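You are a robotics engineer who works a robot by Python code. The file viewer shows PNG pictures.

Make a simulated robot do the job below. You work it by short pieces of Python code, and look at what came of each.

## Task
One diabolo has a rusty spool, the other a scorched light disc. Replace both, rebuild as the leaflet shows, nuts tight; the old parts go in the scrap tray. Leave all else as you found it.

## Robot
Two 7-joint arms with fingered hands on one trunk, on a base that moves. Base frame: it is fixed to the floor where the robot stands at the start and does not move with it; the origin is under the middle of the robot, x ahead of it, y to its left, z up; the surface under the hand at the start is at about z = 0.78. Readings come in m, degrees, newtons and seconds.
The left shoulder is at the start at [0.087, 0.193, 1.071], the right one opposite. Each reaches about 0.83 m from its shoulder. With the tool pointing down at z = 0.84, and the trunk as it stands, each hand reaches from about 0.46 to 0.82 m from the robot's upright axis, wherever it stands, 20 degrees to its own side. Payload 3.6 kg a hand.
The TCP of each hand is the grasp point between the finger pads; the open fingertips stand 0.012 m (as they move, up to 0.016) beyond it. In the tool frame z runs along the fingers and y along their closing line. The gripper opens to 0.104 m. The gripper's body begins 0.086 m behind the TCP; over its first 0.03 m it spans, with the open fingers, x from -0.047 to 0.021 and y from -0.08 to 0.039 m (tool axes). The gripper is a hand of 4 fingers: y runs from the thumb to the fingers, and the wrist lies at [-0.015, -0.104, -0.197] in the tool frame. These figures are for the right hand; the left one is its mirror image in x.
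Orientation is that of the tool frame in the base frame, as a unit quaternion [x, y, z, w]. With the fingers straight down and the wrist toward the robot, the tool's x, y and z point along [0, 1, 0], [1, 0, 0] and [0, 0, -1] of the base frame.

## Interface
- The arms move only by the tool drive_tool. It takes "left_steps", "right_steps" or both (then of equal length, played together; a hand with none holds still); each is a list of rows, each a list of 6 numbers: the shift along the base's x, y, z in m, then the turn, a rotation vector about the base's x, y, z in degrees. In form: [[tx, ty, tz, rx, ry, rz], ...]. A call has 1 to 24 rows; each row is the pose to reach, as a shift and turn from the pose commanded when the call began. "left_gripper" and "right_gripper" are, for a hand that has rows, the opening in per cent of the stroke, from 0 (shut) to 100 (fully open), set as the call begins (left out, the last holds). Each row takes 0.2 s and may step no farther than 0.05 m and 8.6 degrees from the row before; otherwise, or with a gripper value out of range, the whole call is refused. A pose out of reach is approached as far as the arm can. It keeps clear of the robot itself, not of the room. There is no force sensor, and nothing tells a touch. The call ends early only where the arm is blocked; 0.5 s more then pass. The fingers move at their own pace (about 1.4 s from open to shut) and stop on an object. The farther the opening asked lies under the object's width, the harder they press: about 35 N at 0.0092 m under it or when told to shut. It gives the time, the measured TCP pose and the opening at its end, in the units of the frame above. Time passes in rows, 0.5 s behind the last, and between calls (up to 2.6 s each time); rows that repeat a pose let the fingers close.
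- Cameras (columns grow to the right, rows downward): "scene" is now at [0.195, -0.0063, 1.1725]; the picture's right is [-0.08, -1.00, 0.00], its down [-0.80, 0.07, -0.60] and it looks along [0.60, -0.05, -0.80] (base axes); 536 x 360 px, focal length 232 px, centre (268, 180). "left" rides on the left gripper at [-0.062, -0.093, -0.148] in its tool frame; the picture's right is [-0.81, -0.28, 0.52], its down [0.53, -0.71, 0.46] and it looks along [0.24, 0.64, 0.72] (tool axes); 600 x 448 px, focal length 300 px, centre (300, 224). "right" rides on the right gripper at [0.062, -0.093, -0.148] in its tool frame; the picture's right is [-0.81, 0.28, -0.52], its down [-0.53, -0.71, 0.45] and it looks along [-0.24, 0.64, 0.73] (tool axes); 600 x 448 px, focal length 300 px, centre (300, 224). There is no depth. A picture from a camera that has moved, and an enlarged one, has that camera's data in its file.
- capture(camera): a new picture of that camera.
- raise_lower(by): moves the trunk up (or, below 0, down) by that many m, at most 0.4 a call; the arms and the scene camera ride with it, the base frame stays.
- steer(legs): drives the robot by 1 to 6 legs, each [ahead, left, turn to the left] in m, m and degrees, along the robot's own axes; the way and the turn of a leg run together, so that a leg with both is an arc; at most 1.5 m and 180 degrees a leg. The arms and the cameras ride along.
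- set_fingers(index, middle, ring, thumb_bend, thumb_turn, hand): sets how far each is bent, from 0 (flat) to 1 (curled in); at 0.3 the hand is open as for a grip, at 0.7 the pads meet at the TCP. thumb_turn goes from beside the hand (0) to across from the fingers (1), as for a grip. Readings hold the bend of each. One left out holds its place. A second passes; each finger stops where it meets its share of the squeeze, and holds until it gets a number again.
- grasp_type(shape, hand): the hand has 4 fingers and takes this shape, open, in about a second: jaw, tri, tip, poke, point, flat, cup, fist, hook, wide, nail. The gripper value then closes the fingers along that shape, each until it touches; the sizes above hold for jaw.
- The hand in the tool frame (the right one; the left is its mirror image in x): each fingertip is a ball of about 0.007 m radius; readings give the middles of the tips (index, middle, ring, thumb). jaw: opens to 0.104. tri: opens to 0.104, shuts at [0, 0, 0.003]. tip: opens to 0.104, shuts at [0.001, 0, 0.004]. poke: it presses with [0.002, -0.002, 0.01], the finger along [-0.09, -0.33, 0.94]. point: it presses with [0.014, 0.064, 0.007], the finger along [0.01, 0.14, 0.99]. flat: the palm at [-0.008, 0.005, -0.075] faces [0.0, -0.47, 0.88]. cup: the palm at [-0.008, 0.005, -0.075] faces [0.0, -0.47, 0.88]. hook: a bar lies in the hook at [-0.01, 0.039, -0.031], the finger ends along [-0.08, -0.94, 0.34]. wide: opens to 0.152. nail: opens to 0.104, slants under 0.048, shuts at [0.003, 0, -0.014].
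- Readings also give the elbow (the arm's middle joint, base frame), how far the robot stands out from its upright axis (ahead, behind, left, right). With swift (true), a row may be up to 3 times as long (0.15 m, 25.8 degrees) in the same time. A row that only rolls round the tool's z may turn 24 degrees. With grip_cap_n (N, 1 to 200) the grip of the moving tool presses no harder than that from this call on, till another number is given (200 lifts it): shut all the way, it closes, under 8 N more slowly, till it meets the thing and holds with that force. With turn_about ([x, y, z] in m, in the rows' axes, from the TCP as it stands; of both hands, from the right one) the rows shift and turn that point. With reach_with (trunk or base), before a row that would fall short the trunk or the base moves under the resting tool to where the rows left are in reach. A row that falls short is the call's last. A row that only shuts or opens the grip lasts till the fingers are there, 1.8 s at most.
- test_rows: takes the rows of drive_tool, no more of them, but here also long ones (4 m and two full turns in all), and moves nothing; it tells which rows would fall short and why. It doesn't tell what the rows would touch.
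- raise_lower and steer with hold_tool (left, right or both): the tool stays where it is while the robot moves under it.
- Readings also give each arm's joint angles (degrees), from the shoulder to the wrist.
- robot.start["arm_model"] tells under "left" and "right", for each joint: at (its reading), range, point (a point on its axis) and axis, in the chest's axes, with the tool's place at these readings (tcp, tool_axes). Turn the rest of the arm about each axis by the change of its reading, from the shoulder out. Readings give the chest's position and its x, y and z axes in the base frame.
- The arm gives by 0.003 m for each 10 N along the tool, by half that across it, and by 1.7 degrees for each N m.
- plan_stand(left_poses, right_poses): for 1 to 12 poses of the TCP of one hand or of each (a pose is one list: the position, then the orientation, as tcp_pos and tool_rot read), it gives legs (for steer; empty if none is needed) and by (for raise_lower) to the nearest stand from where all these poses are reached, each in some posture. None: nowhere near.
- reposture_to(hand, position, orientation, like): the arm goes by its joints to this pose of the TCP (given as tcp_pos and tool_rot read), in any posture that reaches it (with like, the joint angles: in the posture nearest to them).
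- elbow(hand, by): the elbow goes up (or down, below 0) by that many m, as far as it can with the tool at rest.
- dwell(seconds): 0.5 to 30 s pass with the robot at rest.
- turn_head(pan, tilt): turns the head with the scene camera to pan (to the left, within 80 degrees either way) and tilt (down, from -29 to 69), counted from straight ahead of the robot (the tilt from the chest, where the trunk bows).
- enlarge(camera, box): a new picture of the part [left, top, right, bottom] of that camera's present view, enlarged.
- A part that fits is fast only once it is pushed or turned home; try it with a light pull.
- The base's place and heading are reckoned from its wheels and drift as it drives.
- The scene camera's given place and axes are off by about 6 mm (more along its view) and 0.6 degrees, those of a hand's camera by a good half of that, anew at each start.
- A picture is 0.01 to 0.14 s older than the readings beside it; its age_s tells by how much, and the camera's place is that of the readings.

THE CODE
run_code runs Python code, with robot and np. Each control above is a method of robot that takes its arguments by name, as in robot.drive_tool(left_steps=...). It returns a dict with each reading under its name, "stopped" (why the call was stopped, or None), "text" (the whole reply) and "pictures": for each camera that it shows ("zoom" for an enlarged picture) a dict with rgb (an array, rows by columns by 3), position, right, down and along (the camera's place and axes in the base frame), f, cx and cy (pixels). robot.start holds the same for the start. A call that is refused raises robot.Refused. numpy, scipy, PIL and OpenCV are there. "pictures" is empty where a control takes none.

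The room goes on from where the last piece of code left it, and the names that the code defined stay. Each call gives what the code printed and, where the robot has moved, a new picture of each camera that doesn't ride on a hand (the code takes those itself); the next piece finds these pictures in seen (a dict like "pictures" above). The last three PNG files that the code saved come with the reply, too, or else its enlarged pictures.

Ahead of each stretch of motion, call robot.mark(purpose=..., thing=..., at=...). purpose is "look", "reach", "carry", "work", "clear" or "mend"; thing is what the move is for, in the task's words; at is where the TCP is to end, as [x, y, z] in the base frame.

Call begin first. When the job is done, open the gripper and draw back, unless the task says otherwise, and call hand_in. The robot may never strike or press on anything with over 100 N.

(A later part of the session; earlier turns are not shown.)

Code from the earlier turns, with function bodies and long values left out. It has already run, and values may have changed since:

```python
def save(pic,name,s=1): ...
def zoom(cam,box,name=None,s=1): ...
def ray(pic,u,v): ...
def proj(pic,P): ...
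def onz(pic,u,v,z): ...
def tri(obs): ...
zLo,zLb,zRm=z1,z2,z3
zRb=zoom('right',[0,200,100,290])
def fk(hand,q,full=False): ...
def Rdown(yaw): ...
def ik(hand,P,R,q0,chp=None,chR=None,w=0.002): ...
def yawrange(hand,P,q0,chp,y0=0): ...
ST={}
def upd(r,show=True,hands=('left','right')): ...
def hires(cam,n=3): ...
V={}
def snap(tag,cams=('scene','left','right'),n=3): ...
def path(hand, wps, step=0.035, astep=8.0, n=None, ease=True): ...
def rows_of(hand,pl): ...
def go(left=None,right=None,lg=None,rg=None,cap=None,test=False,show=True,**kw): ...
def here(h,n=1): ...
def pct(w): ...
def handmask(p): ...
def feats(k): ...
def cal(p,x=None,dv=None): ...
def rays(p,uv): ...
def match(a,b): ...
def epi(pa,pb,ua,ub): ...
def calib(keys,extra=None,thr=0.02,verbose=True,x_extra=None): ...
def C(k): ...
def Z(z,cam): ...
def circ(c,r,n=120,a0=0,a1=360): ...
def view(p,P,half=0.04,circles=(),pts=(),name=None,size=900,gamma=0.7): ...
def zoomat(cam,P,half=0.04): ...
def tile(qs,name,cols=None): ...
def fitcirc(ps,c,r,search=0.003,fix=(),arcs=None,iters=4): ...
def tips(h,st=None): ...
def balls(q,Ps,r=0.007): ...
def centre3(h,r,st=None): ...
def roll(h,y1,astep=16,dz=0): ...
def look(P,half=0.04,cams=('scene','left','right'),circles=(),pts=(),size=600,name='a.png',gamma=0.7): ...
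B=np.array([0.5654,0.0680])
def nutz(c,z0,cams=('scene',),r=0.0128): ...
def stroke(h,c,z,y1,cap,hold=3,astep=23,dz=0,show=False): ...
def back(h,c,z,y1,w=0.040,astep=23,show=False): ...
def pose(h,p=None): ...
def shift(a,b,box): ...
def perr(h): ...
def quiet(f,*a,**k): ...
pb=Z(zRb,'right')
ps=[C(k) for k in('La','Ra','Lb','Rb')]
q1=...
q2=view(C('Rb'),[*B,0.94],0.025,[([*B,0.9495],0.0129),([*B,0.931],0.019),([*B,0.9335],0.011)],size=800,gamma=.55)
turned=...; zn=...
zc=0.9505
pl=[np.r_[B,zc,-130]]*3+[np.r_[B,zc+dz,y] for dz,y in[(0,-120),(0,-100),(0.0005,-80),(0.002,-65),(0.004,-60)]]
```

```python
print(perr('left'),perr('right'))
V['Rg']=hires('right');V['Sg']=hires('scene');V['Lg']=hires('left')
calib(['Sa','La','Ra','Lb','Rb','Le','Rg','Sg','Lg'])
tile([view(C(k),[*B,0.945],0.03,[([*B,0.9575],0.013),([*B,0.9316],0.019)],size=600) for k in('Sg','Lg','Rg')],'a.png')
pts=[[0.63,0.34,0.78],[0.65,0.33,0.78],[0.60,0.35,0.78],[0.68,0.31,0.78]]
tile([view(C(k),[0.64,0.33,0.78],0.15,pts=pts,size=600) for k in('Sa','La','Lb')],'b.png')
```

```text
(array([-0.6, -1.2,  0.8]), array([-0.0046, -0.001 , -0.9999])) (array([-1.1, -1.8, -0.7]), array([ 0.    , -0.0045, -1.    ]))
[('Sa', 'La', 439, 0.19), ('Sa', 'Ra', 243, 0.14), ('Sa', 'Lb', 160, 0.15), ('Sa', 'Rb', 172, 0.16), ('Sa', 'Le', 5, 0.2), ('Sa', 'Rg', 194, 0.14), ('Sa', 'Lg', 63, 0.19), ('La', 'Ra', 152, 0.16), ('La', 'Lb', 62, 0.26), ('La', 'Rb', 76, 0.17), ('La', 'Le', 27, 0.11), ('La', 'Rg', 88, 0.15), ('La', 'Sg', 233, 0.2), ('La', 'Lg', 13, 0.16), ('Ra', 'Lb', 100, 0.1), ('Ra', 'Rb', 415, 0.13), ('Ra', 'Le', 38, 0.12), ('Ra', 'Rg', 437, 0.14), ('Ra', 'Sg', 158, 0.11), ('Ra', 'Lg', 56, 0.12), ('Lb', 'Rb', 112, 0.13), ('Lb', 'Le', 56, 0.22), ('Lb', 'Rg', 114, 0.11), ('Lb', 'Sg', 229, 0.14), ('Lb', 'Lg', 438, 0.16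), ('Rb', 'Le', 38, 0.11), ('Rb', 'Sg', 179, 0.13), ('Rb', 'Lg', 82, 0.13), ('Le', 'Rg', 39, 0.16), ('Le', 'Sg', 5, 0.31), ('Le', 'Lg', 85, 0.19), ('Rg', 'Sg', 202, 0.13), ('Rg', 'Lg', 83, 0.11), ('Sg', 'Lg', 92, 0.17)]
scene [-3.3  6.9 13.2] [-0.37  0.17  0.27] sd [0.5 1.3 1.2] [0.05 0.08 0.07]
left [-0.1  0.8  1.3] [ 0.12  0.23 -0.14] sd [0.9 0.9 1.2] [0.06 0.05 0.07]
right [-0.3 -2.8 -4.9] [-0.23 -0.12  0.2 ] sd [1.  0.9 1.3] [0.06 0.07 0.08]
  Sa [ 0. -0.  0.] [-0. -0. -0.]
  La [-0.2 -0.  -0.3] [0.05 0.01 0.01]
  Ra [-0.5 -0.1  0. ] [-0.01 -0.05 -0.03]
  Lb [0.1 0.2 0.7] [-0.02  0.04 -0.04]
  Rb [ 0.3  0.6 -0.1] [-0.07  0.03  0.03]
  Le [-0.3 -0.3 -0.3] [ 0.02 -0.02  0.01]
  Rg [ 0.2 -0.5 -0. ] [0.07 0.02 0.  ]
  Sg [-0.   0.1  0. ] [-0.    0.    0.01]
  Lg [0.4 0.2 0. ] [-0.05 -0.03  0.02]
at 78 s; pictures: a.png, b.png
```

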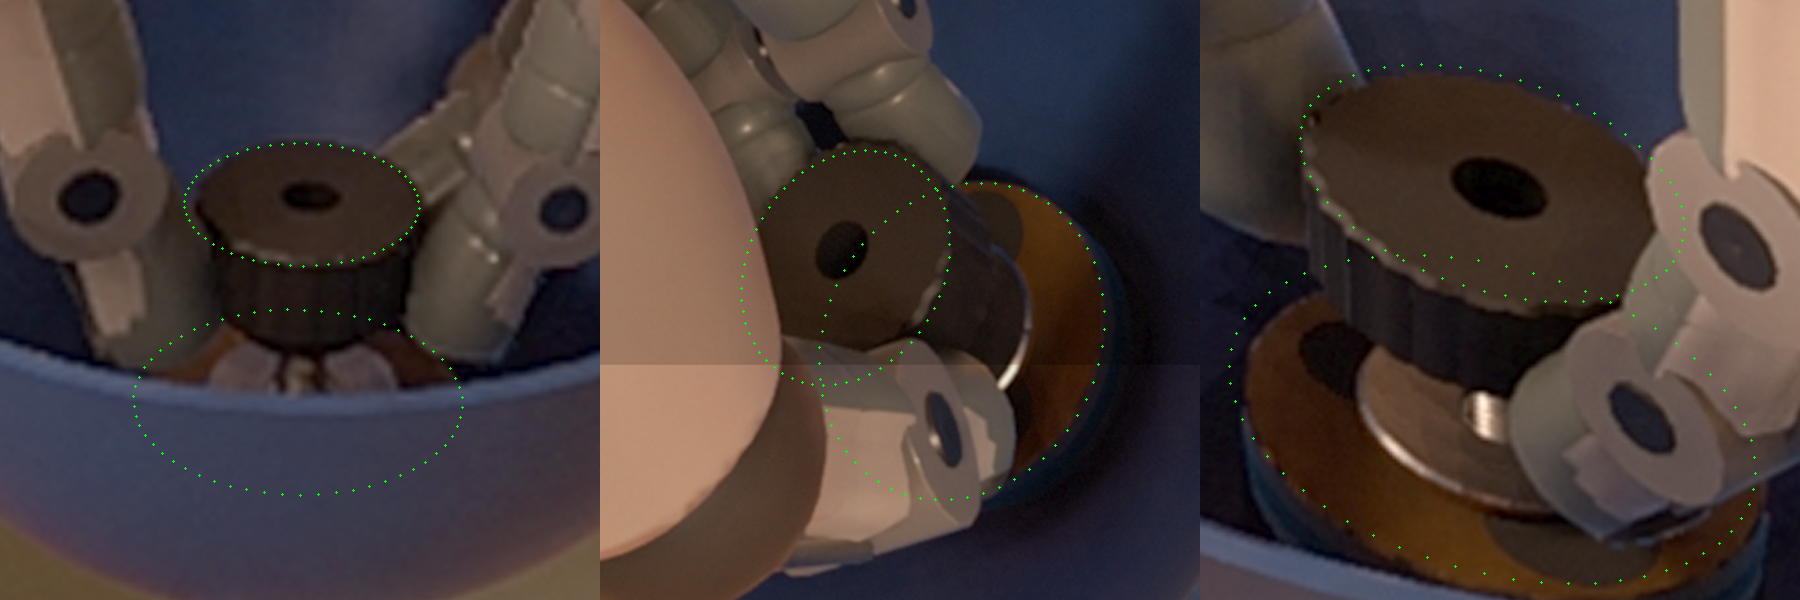

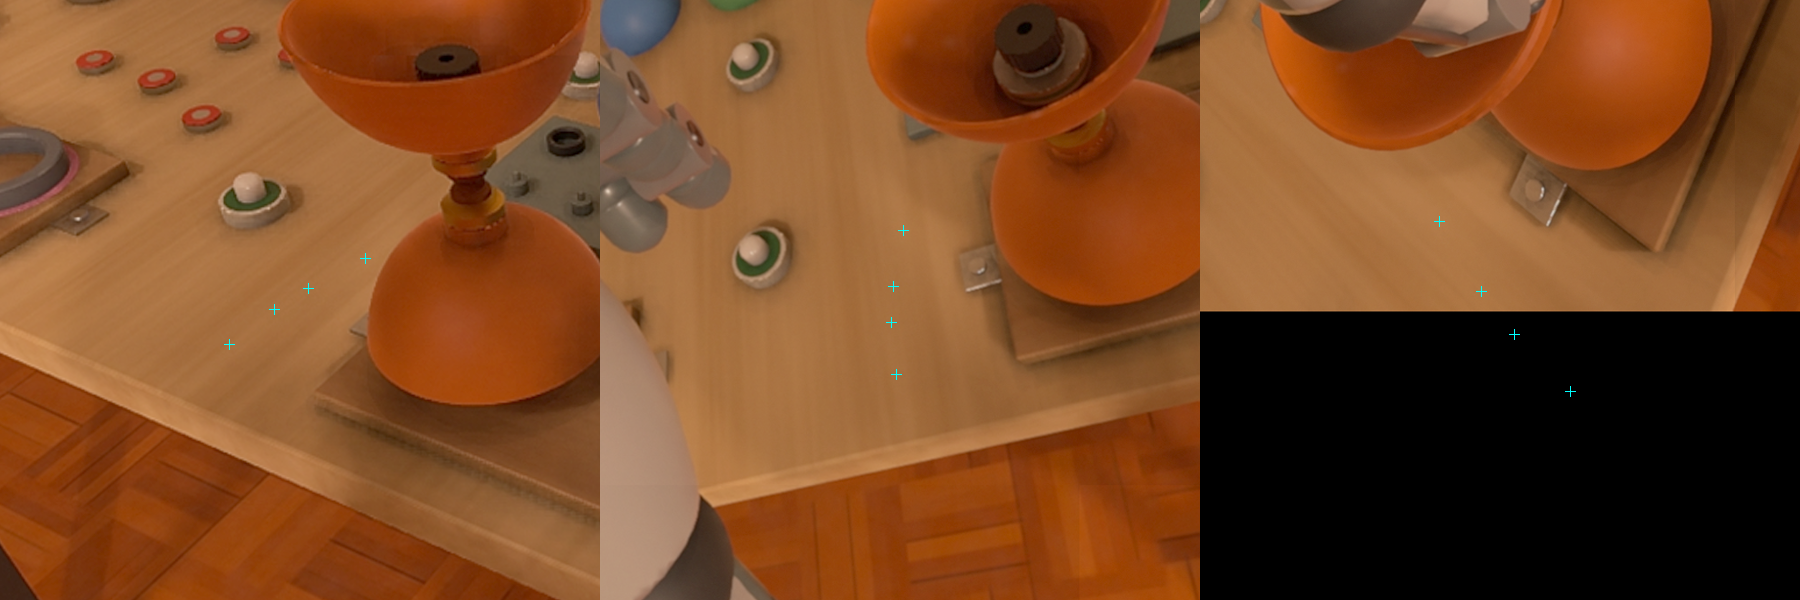

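```python
def cloud(keys):
    out=[]
    for i,a in enumerate(keys):
        for b in keys[i+1:]:
            pa,pb=C(a),C(b)
            if np.linalg.norm(pa['position']-pb['position'])<0.15: continue
            ua,ub=match(a,b)
            if len(ua)<3: continue
            e,sa,sb,X=epi(pa,pb,ua,ub)
            out.append(X[(abs(e)<0.0008)&(sa>0.1)])
    return np.vstack(out)
X=cloud(['Sa','La','Ra','Lb','Rb','Le','Rg','Sg','Lg'])
m=(X[:,2]>0.77)&(X[:,2]<0.80)
print(np.histogram(X[m,2],bins=np.arange(0.77,0.801,0.002)))
q1=view(C('La'),[0.59,0.29,0.785],0.05,size=600);q2=view(C('Lb'),[0.59,0.29,0.785],0.05,size=600);q3=view(C('Sa'),[0.59,0.29,0.785],0.05,size=600)
q4=view(C('Rb'),[0.52,-0.01,0.785],0.05,size=600);q5=view(C('Lg'),[0.52,-0.01,0.785],0.05,size=600);q6=view(C('Sa'),[0.52,-0.01,0.785],0.05,size=600)
tile([q1,q2,q3,q4,q5,q6],'a.png',3)
NP=np.array([0.622,0.345])
pl=path('left',[([*B,0.975],-60),([B[0]+0.002,B[1]+0.012,1.012],-60),([0.615,0.30,1.012],-60),([*NP,0.96],-60),([*NP,0.805],-60)],step=0.035)
print(len(pl));go(pl,test=True)
```

```text
(array([ 0,  2,  5,  7,  7,  3, 10, 14, 11, 15, 14, 15, 25, 28, 15]), array([0.77 , 0.772, 0.774, 0.776, 0.778, 0.78 , 0.782, 0.784, 0.786, 0.788, 0.79 , 0.792, 0.794, 0.796, 0.798, 0.8  ]))
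16
every row is in reach
left fingertips at the last pose, as now bent (base frame): [[0.621, 0.327, 0.802], [0.637, 0.335, 0.802], [0.641, 0.36, 0.871], [0.613, 0.359, 0.803]]
at 78 s; pictures: scene, a.png
```

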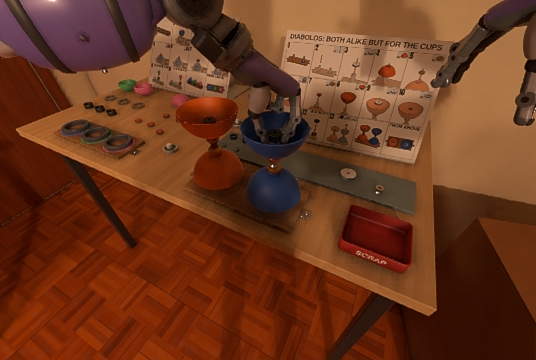

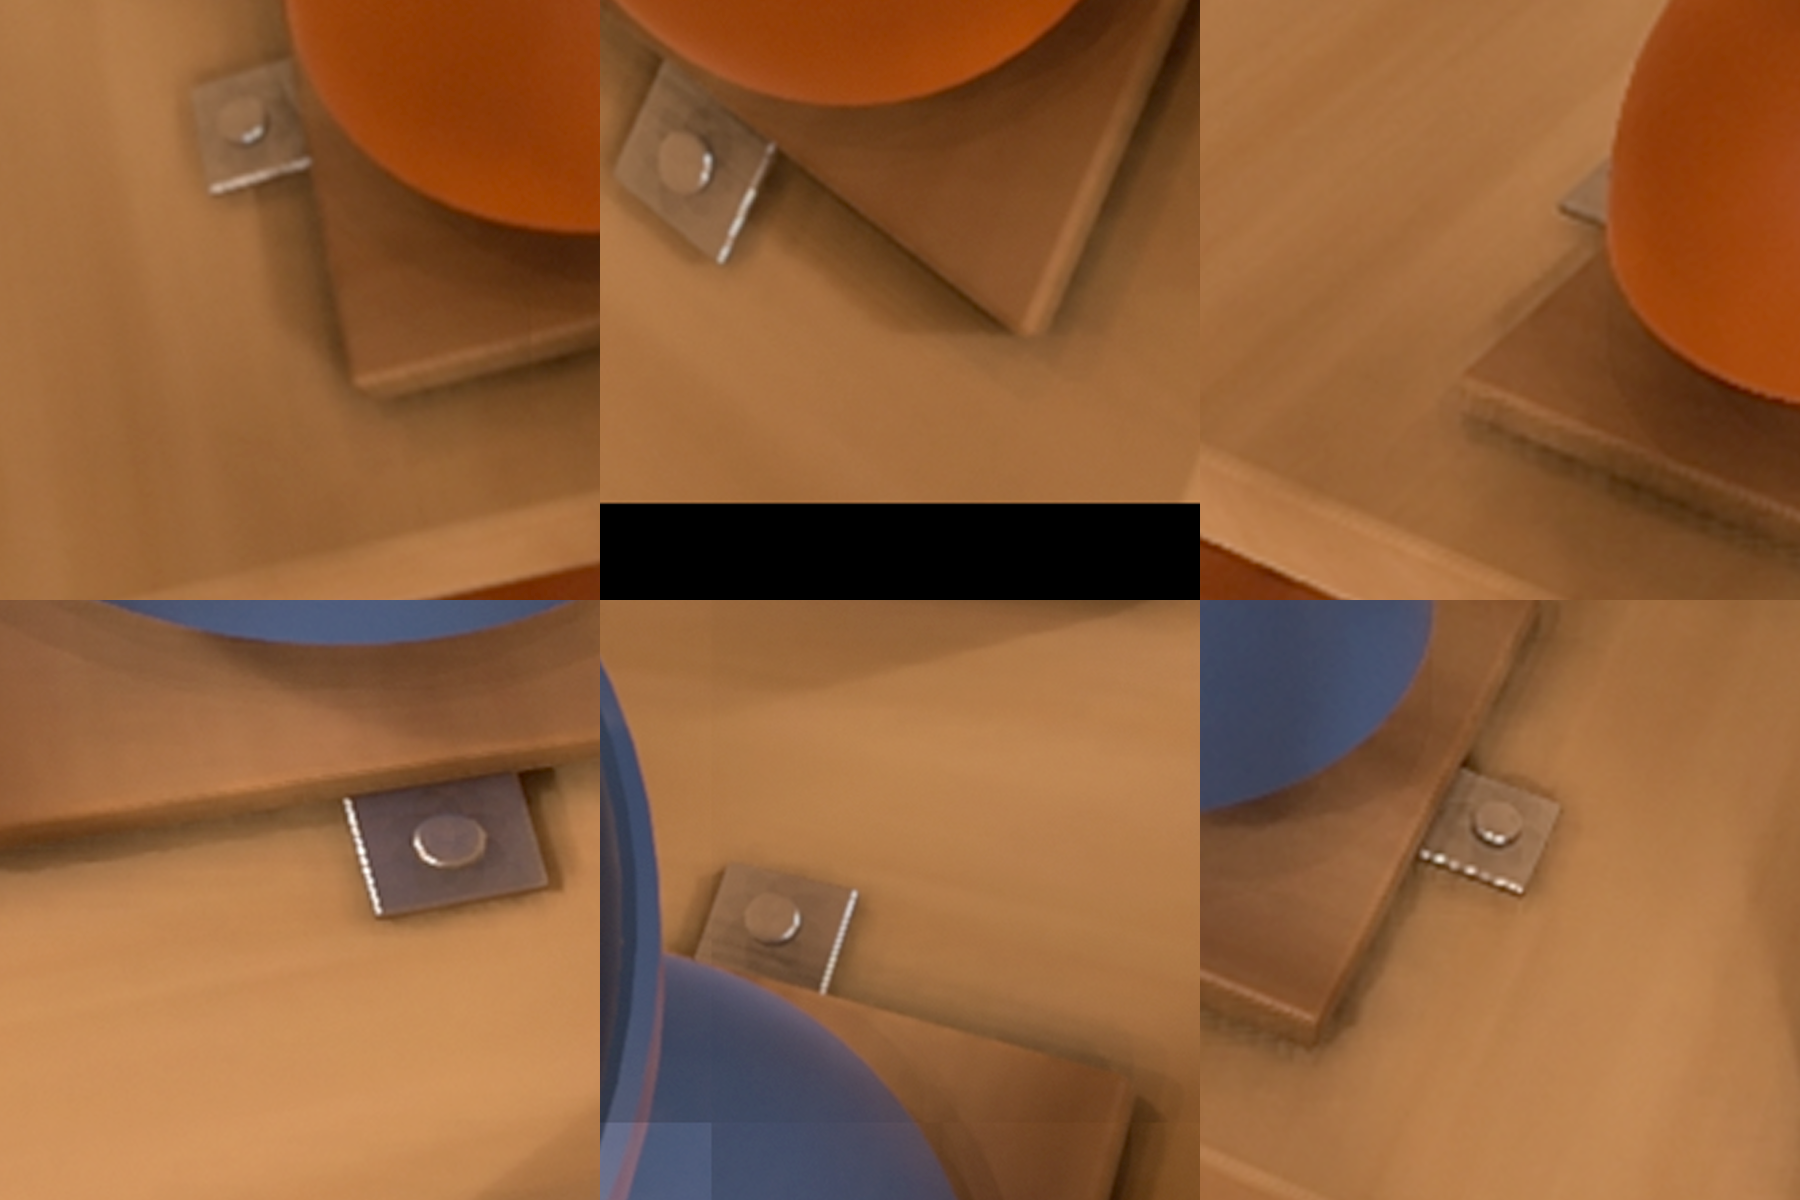

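```python
print(tri([(q1,211,191),(q2,121,262)]),tri([(q1,192,84),(q2,15,175),(q3,359,205)]))
print(tri([(q4,378,313),(q5,255,291),(q6,321,290)]),tri([(q4,547,285),(q5,128,262),(q6,361,201)]))
robot.mark(purpose='carry',thing='nut of the blue diabolo',at=[*NP,0.793])
pl=path('left',[([*B,0.975],-60),([B[0]+0.002,B[1]+0.012,1.012],-60),([0.615,0.30,1.012],-60),([*NP,0.96],-60),([*NP,0.805],-60)],step=0.032)
go(pl)
print(perr('left'))
qs=look([*NP,0.795],0.04,circles=[([*NP,0.808],0.013),([*NP,0.78],0.007)],cams=('scene','left'),size=800)
qs=look([*B,0.935],0.03,circles=[([*B,0.934],0.011),([*B,0.9316],0.019)],cams=('scene','right'),size=800,name='b.png')
```

```text
(array([0.6237, 0.295 , 0.7787]), [0.0001, 0.0001]) (array([0.6415, 0.2922, 0.7758]), [0.0076, 0.0063, 0.0138])
(array([ 0.5286, -0.0145,  0.7783]), [0.0002, 0.0002, 0.0003]) (array([ 0.551 , -0.0214,  0.7786]), [0.0004, 0.0001, 0.0003])
left t 82.2 pos [0.6222, 0.342, 0.8064] yaw -60.1 z [-0.002  0.001 -1.   ] w 0.0182 
  bend [0.64, 0.64, 1.0, 0.62, 1.0] tips [[-0.0094, 0.0145, 0.0038], [0.0072, 0.0153, 0.0039], [0.0261, -0.0029, -0.0659], [0.0003, -0.018, 0.0029]] 
  q [116.0, 52.3, -89.4, 54.3, 123.7, -65.3, -68.1]
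   left err mm [ 0.2 -3.   1.4]
["left joints allow a turn about the tool's z of: [20.0, -190.0]"]
(array([-0.4, -0.6,  0.8]), array([-0.0043, -0.0007, -1.    ]))
at 82 s; pictures: scene, a.png, b.png
```

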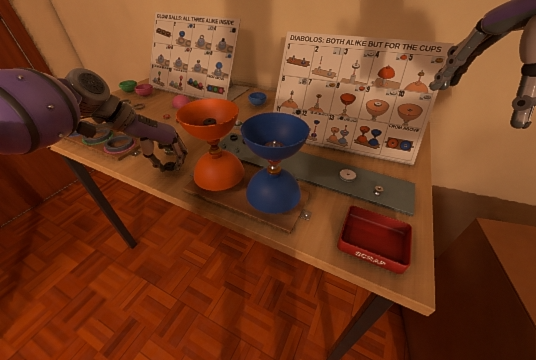

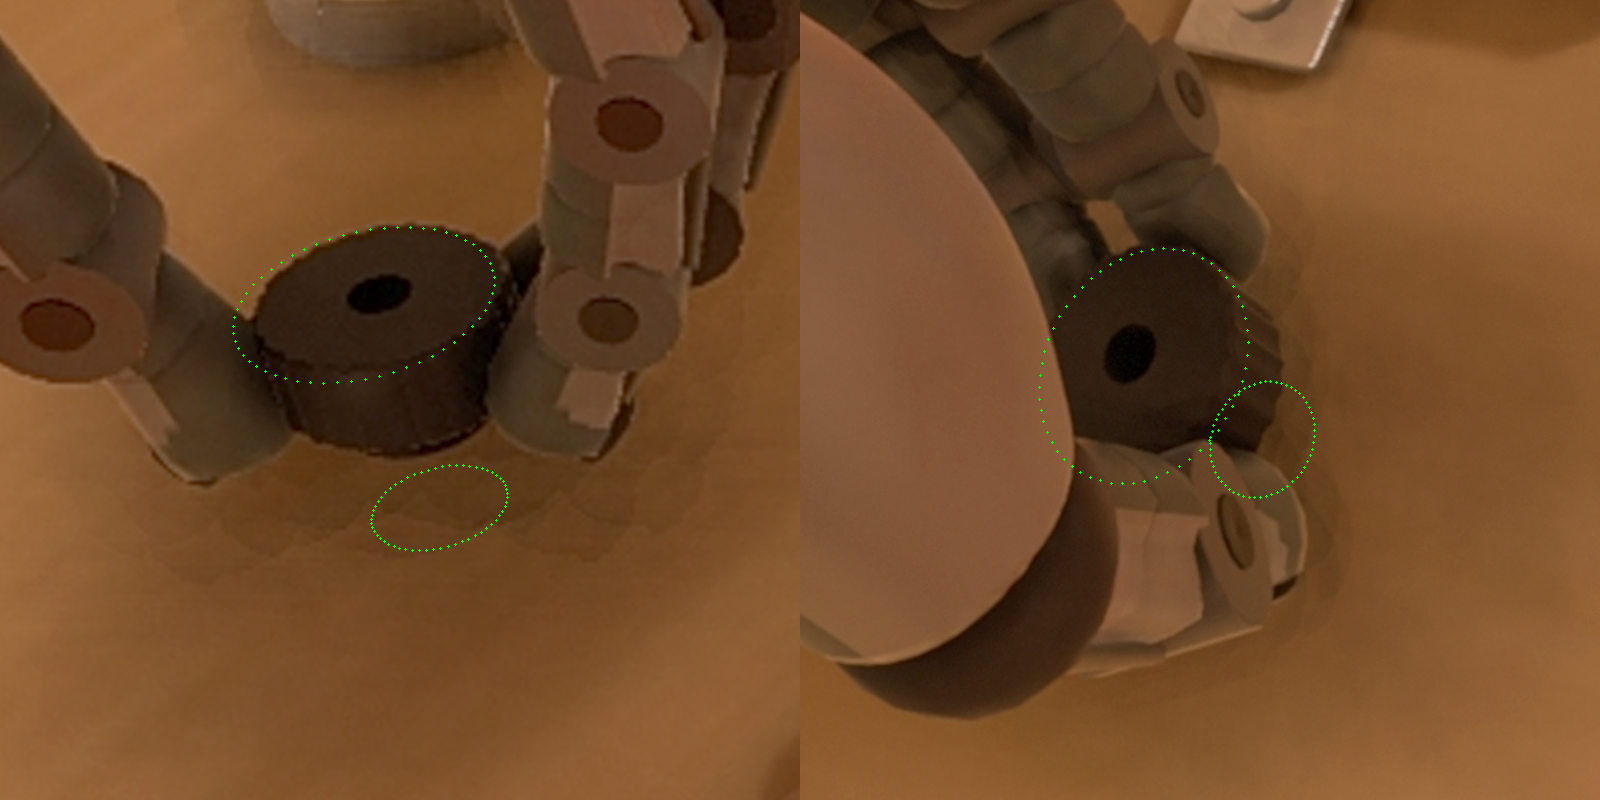

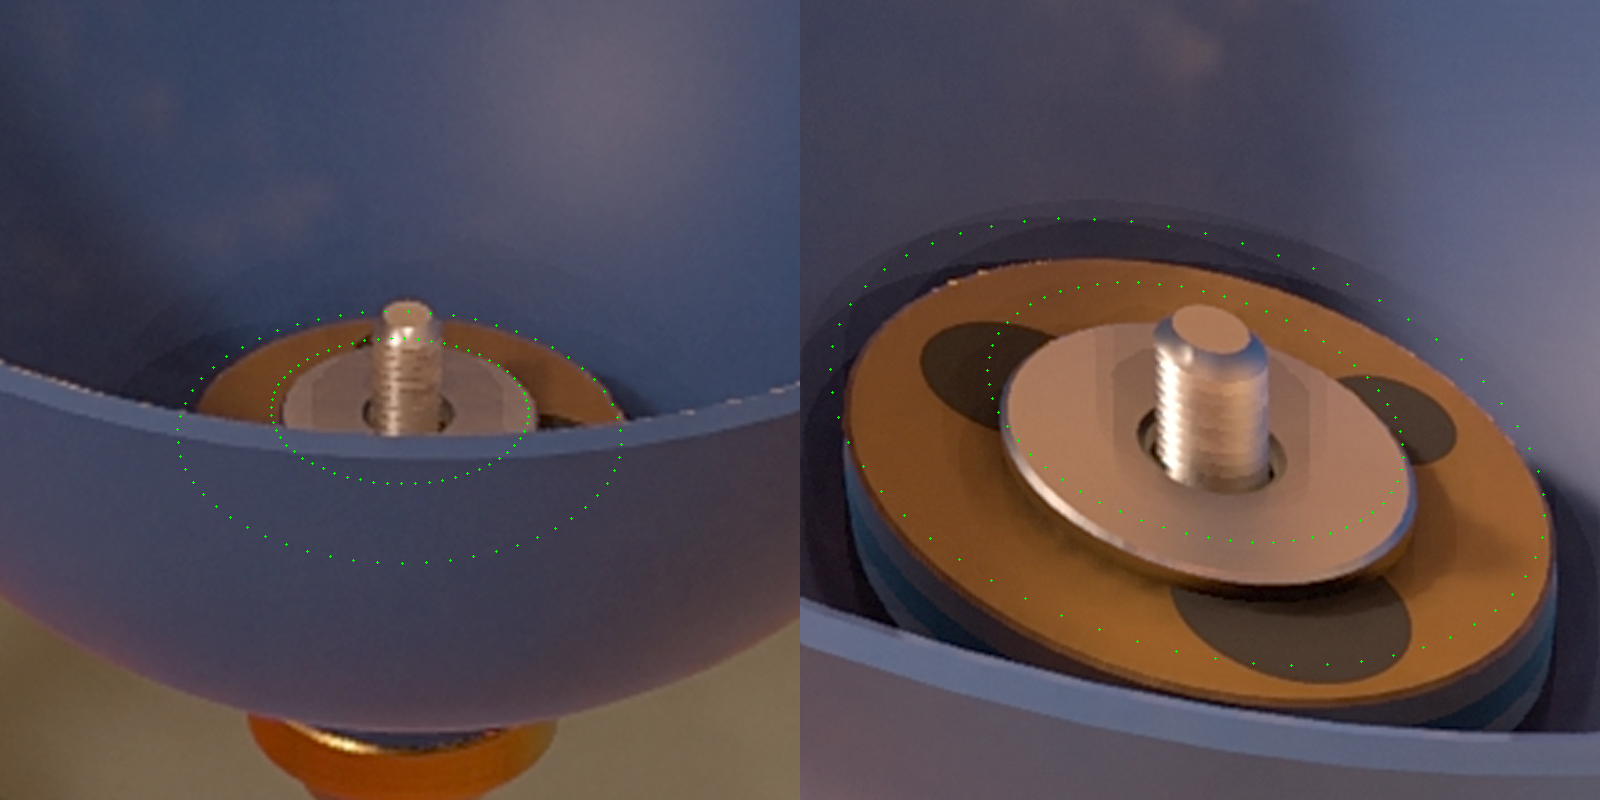

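```python
go(path('left',[([*NP,0.7895],-60)],step=0.006))
print(perr('left'))
qs=look([*NP,0.785],0.03,circles=[([*NP,0.7925],0.013)],cams=('scene','left'),size=700,name='b.png')
```

```text
left t 83.2 pos [0.6235, 0.3432, 0.792] yaw -60.1 z [ 0.  0. -1.] w 0.0182 
  bend [0.64, 0.64, 1.0, 0.62, 1.0] tips [[-0.009, 0.0156, 0.0046], [0.0072, 0.0153, 0.0039], [0.0261, -0.0029, -0.0659], [-0.0009, -0.0182, 0.003]] 
  q [114.2, 51.8, -88.8, 53.4, 123.8, -64.3, -69.3]
   left err mm [ 1.5 -1.8  2.5]
["left joints allow a turn about the tool's z of: [20.0, -190.0]"]
(array([ 0.7, -1.7,  2.2]), array([-0.0018, -0.0008, -1.    ]))
at 83 s; pictures: scene, b.png
```

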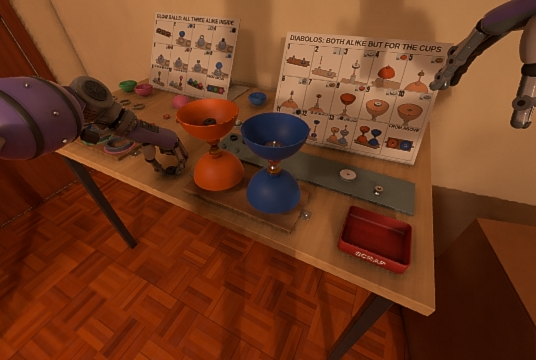

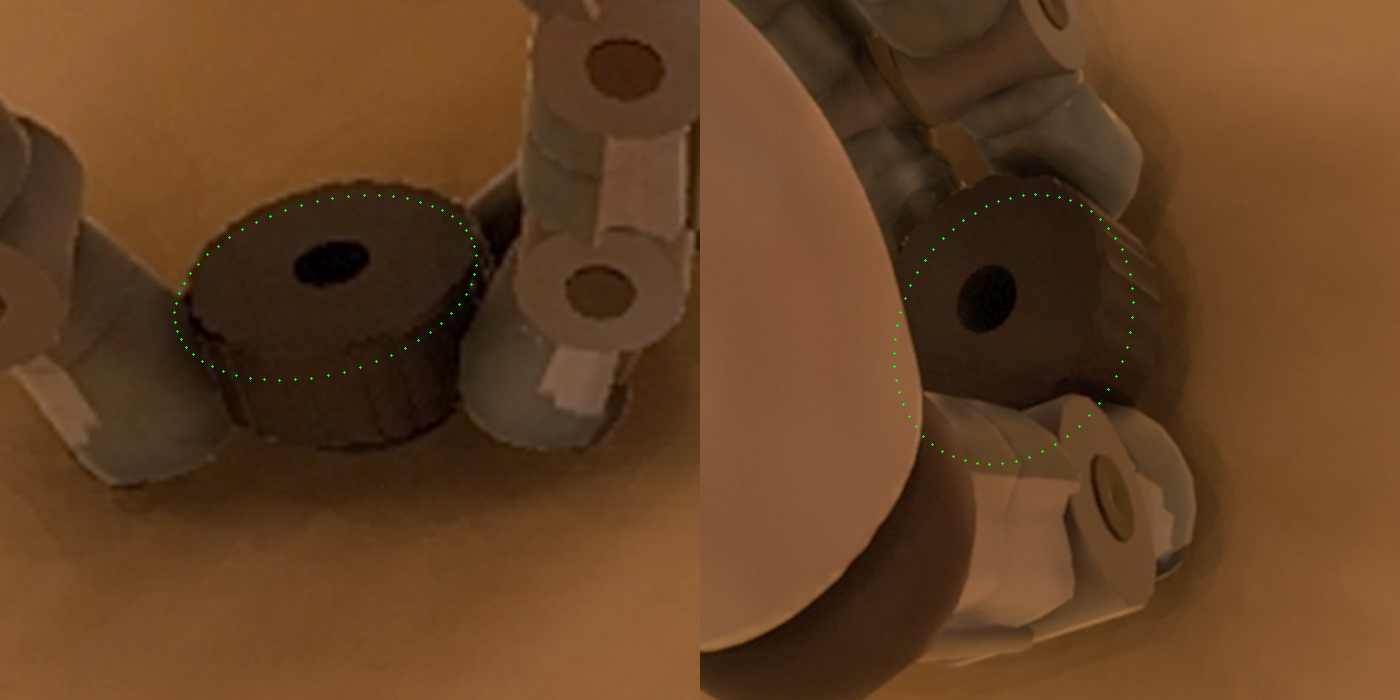

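```python
robot.mark(purpose='clear',thing='nut of the blue diabolo',at=[*NP,0.85])
go([np.r_[NP,0.791,-60]]*2,lg=pct(0.042),show=False)
robot.mark(purpose='reach',thing='washer of the blue diabolo',at=[*B,0.936])
pl=path('left',[([*NP,0.81],-60),([*NP,0.965],-60),([0.615,0.30,1.015],-60),([*B,1.015],-60)],step=0.04)
go(pl)
upd(robot.grasp_type(shape='nail',hand='left'),hands=('left',))
qs=look([*NP,0.785],0.03,circles=[([*NP,0.795],0.013)],cams=('scene',),size=700,name='b.png')
snap('h')
tile([view(C(k),[*B,0.96],0.07,[([*B,0.9316],0.019)],size=600) for k in('Sh','Lh','Rh')],'a.png')
```

```text
left err mm [-2.1 -2.3  1.8]
["left joints allow a turn about the tool's z of: [20.0, -190.0]"]
left t 87.3 pos [0.5657, 0.0652, 1.0144] yaw -60.1 z [-0.001  0.002 -1.   ] w 0.0422 
  bend [0.54, 0.54, 0.95, 0.54, 1.0] tips [[-0.0087, 0.0278, 0.0041], [0.0082, 0.0277, 0.0042], [0.0246, -0.0071, -0.055], [0.0008, -0.0288, 0.0029]] 
  q [143.6, 39.4, -92.9, 90.7, 110.8, -62.8, -8.9]
   left err mm [ 0.3 -2.8 -0.6]
["left joints allow a turn about the tool's z of: [80.0, -170.0]"]
left t 88.2 pos [0.5657, 0.0654, 1.0145] yaw -60.1 z [-0.002  0.001 -1.   ] w 0.1021 
  bend [0.31, 0.91, 0.95, 0.3, 0.97] tips [[-0.0003, 0.0561, 0.0027], [0.0089, -0.0029, -0.0431], [0.0246, -0.0071, -0.055], [-0.0004, -0.0585, 0.0026]] 
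  q [143.6, 39.5, -92.8, 90.7, 110.8, -62.8, -9.0]
at 88 s; pictures: scene, b.png, a.png
```

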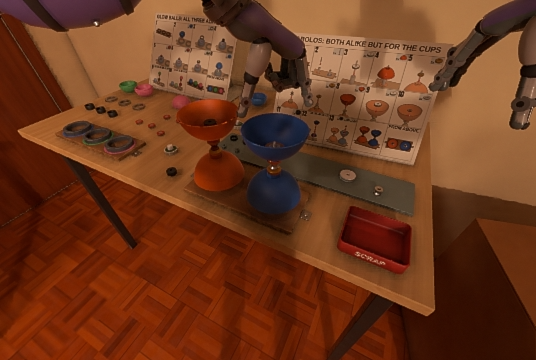

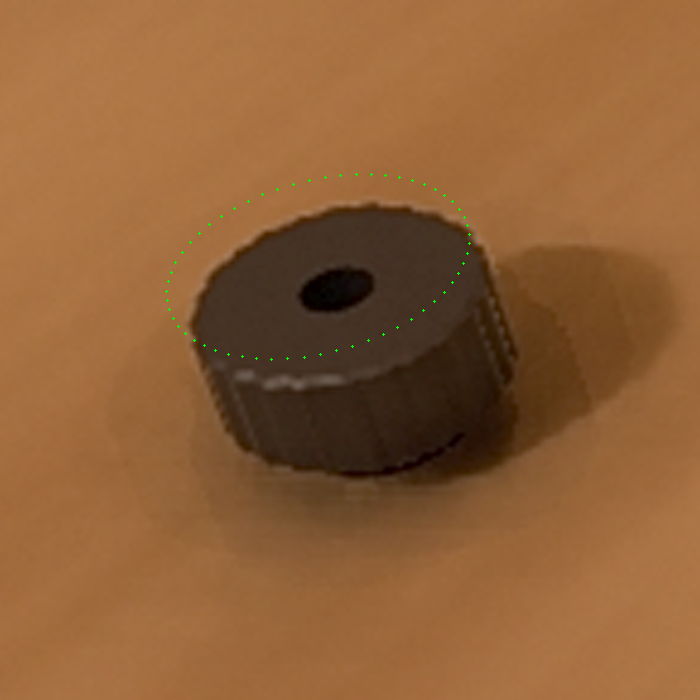

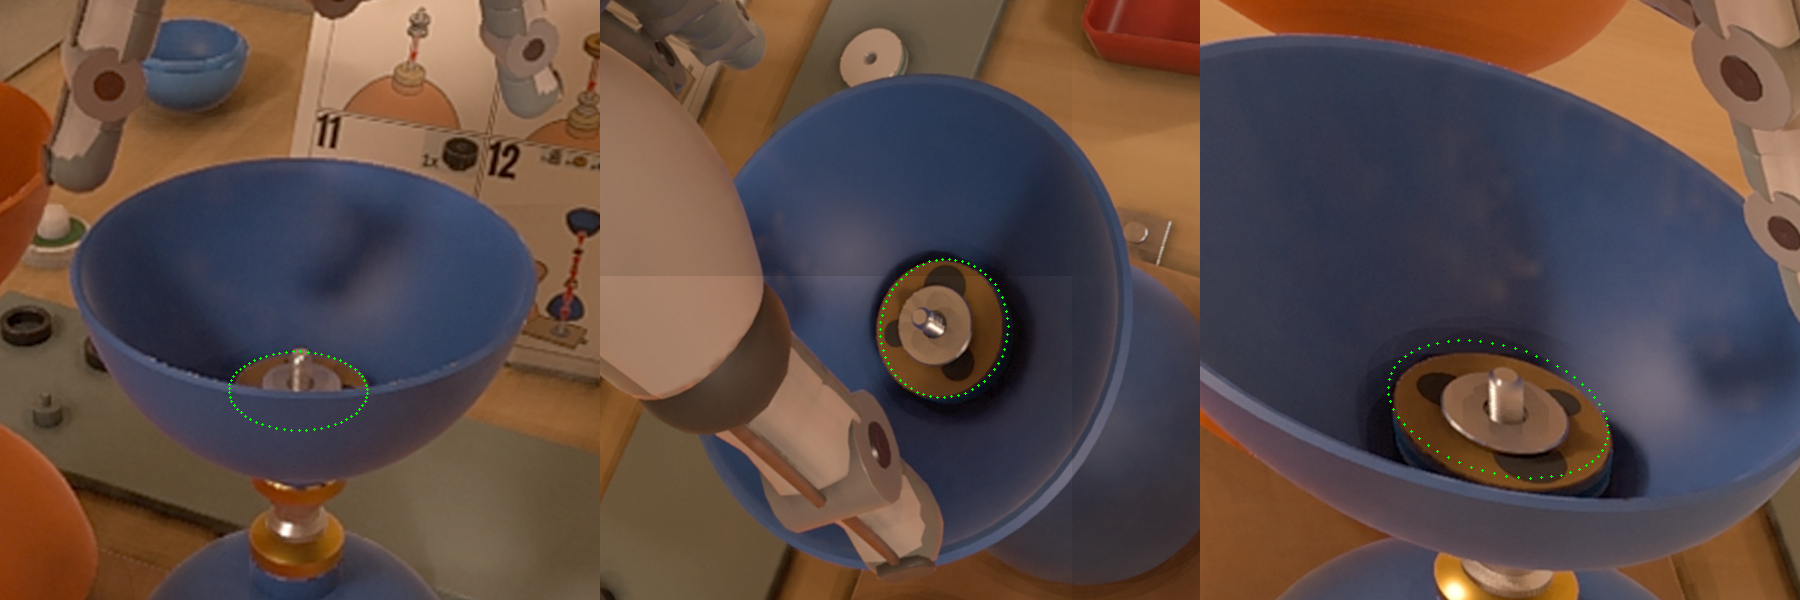

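```python
pl=[np.r_[B,z,-60] for z in(1.011,1.005,0.999,0.993,0.985,0.972,0.958,0.948)]
go(pl,lg=pct(0.030),cap=5)
print(perr('left'))
def posetips(h,p=None):
    P,R=pose(h,p);return P+np.array(ST[h+'_fingertips'])@R.T
T=posetips('left');print(T)
qs=look([*B,0.942],0.03,circles=[([*B,0.934],0.011),([*B,0.9316],0.019)])
tile([balls(q,T[[0,3]]) for q in qs],'a.png')
```

```text
left t 90.3 pos [0.5648, 0.0674, 0.9485] yaw -60.1 z [-0.002  0.001 -1.   ] w 0.0298 
  bend [0.71, 0.93, 0.95, 0.5, 1.0] tips [[-0.0021, 0.0205, -0.0139], [0.0092, -0.004, -0.0472], [0.025, -0.0065, -0.0552], [-0.0015, -0.0233, -0.0152]] 
  q [138.5, 41.7, -96.5, 95.4, 106.0, -55.4, -8.3]
   left err mm [-0.6 -0.6  0.5]
["left joints allow a turn about the tool's z of: [90.0, -190.0]"]
(array([ 0.4, -0.4, -0.8]), array([-0.003 , -0.0009, -1.    ]))
[[0.5742 0.0487 0.9611]
 [0.5719 0.0756 0.9944]
 [0.5844 0.0857 1.0024]
 [0.5529 0.087  0.9625]]
at 90 s; pictures: scene, a.png
```

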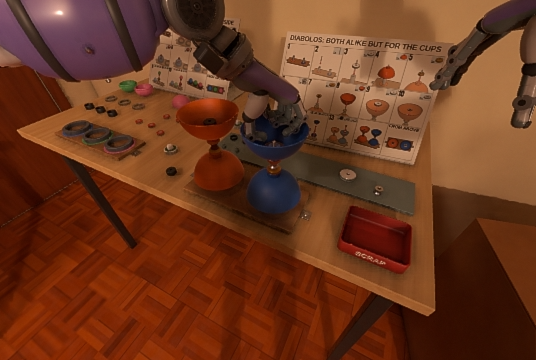

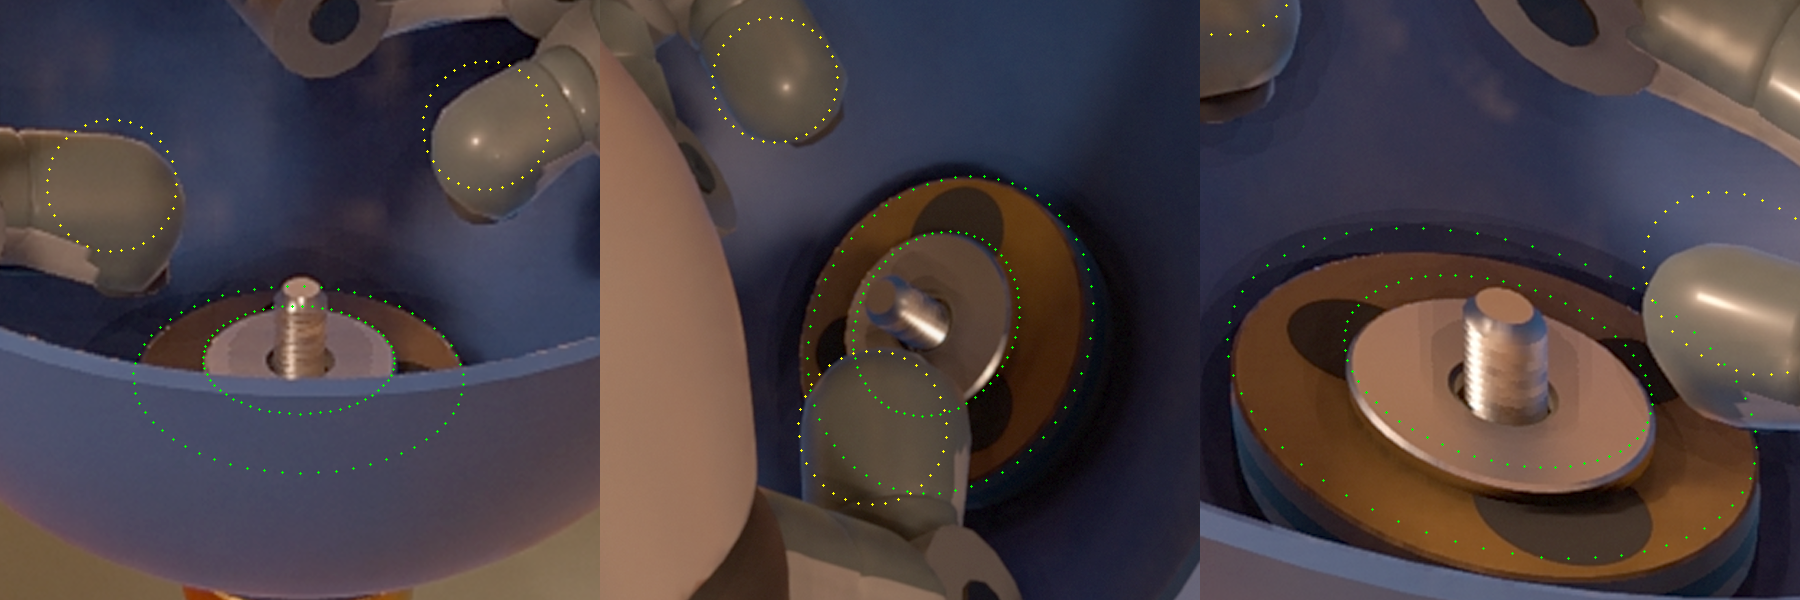

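```python
prof=[(0.9706,0.0599),(0.96,0.057),(0.95,0.0525),(0.94,0.046),(0.93,0.037),(0.92,0.023)]
qs=look([*B,0.96],0.075,circles=[([*B,z],r) for z,r in prof[:1]],size=900,cams=('scene','right'),name='a.png')
q=view(C('Sa'),[*B,0.92],0.075,[([*B,z],r) for z,r in prof],size=900);q2=view(C('Sa'),[*B,0.84],0.075,size=900);tile([q,q2],'b.png')
```

```text
at 90 s; pictures: a.png, b.png
```

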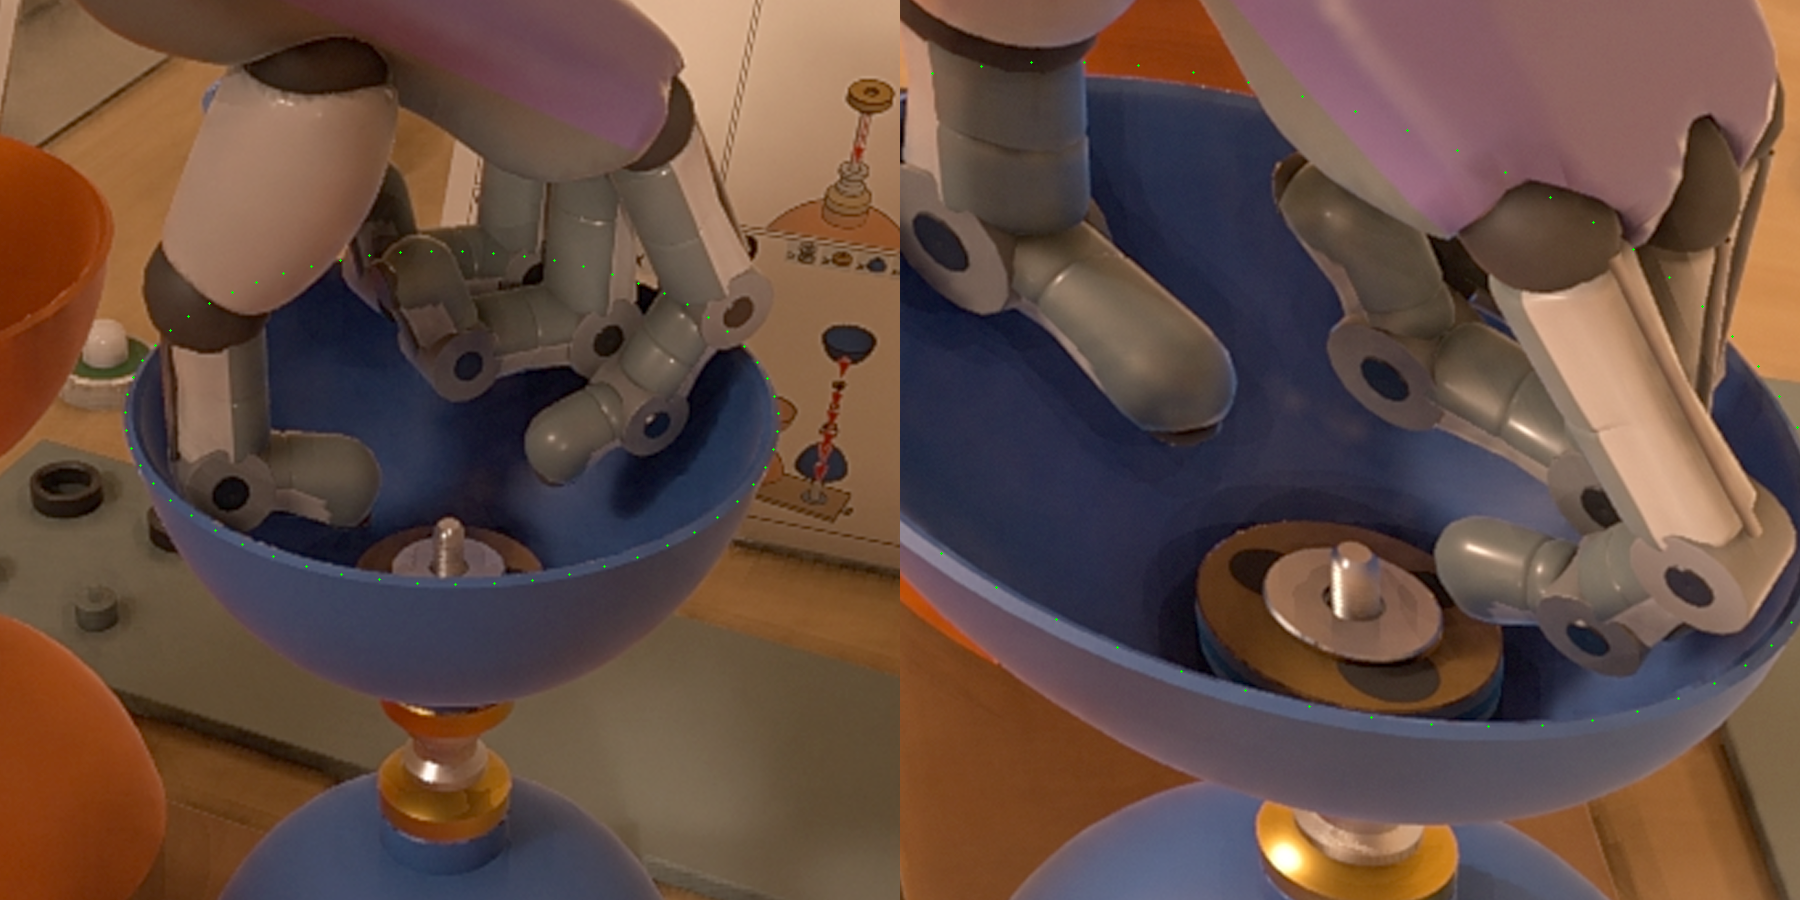

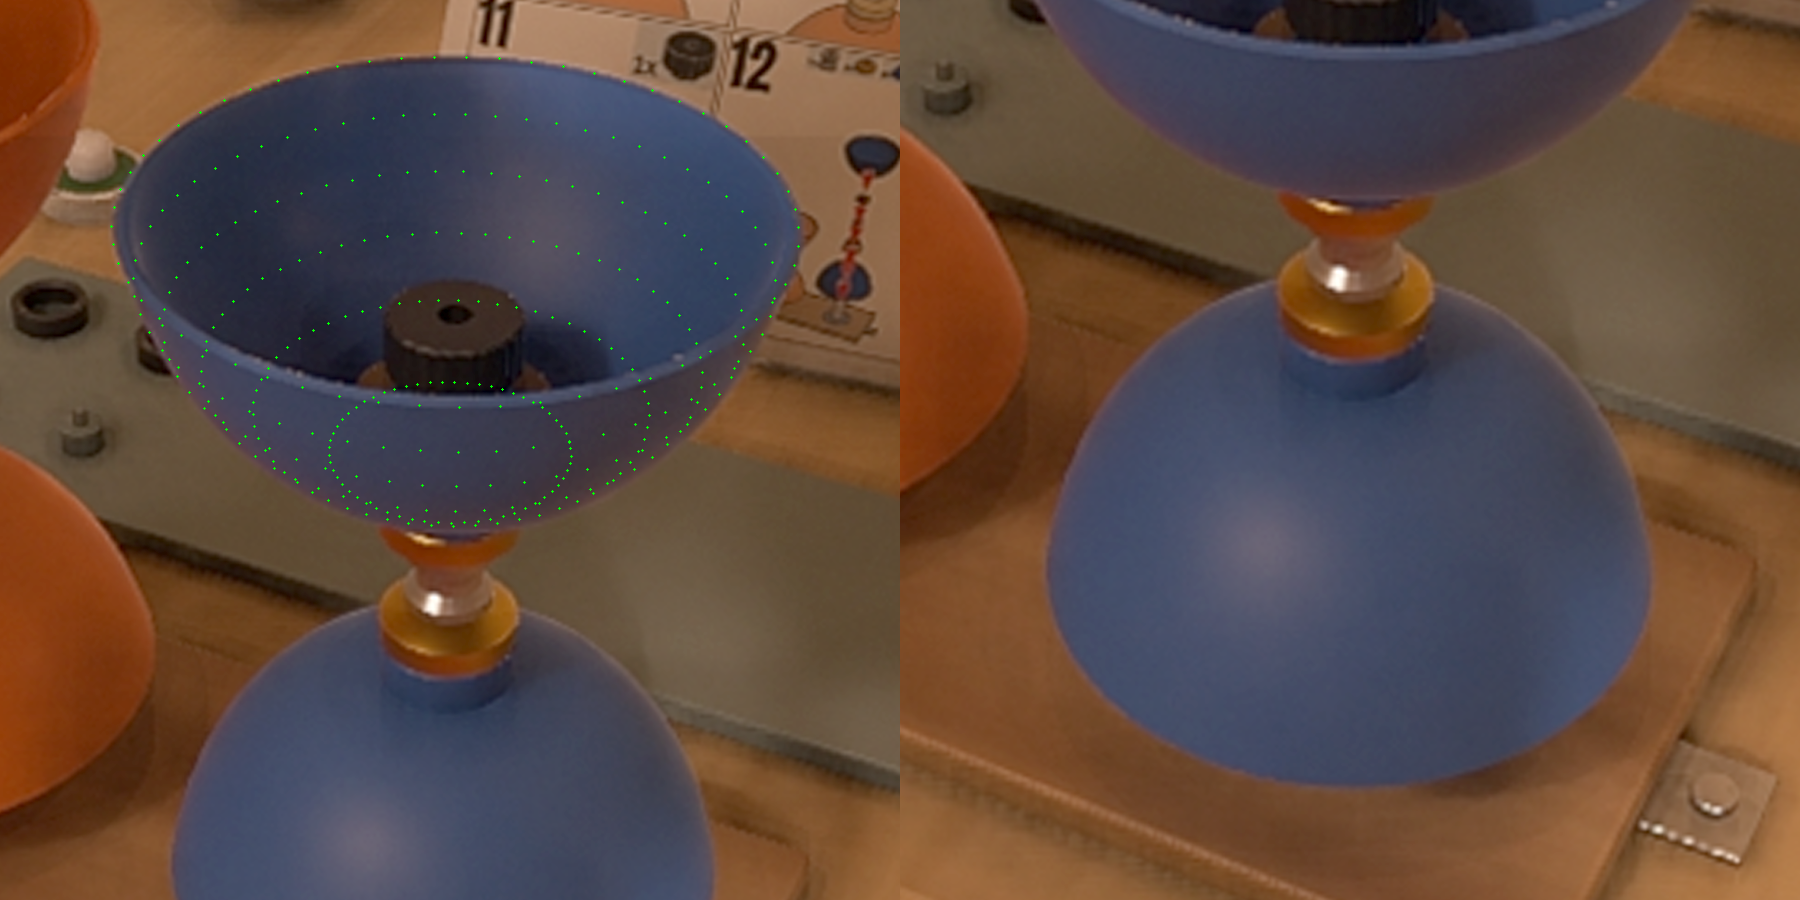

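```python
robot.mark(purpose='clear',thing='blue diabolo',at=[0.585,0.27,1.03])
pl=path('left',[([*B,0.995],-60),([B[0]+0.003,B[1]+0.025,1.025],-62),([0.585,0.27,1.03],-70)],step=0.04)
go(pl,show=False)
rb=C('Rb');sa=C('Sa');lb=C('Lb')
k=1/.75
print('mat FR',tri([(rb,508*k,797*k),(sa,1241,641),(lb,920*k,257*k)]))
print('mat BR',tri([(rb,650*k,724*k),(sa,1246,550),(lb,812*k,256*k)]))
print('mat BL',tri([(rb,405*k,148*k),(sa,697,396)]))
for n,(u,v) in dict(BL=(345,619),FL=(128,675),FR=(190,927),BR=(415,825)).items(): print(n,onz(rb,u*k,v*k,0.81))
print('tray BL',tri([(rb,345*k,619*k),(sa,1053,617),(lb,920*k,365*k)]),'tray FR',tri([(rb,190*k,927*k),(sa,1226,800),(lb,1118*k,243*k)]))
print('leaf BL',tri([(rb,492*k,256*k),(C('La'),780*1.5,247*1.5)]),'leaf BR',tri([(sa,1243,490),(lb,743*k,260*k)]))
ps=[C(k_) for k_ in('Sa','Ra','Rb','Rg')]
print('new disc',fitcirc(ps,[0.6759,-0.1045,0.797],0.019,search=0.0015))
print('new spool',fitcirc(ps+[lb],[0.632,-0.169,0.802],0.009,search=0.002))
tile([view(p,[0.655,-0.137,0.795],0.06,[([0.6759,-0.1045,0.797],0.019),([0.632,-0.169,0.802],0.009)],size=600) for p in(sa,rb,lb)],'a.png')
```

```text
["left joints allow a turn about the tool's z of: [40.0, -200.0]"]
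mat FR (array([ 0.5777, -0.2358,  0.784 ]), [0.0006, 0.0007, 0.0006])
mat BR (array([ 0.6815, -0.2676,  0.7844]), [0.0016, 0.0016, 0.0003])
mat BL (array([0.8404, 0.2435, 0.7851]), [0.0006, 0.0006])
BL [ 0.5575 -0.0993  0.81  ]
FL [ 0.4679 -0.0705  0.81  ]
FR [ 0.4354 -0.1793  0.81  ]
BR [ 0.525  -0.2096  0.81  ]
tray BL (array([ 0.5582, -0.0988,  0.8071]), [0.0003, 0.0008, 0.0007]) tray FR (array([ 0.4346, -0.1798,  0.8083]), [0.0009, 0.0009, 0.0006])
leaf BL (array([0.8478, 0.1205, 0.7879]), [0.0057, 0.0057]) leaf BR (array([ 0.7625, -0.2882,  0.7843]), [0.0008, 0.0008])
new disc (array([ 0.6793, -0.106 ,  0.792 ,  0.0195]), np.float64(0.1735850844911446))
new spool (array([ 0.6325, -0.1715,  0.7972,  0.0093]), np.float64(0.1798113245901017))
at 92 s; pictures: scene, a.png
```

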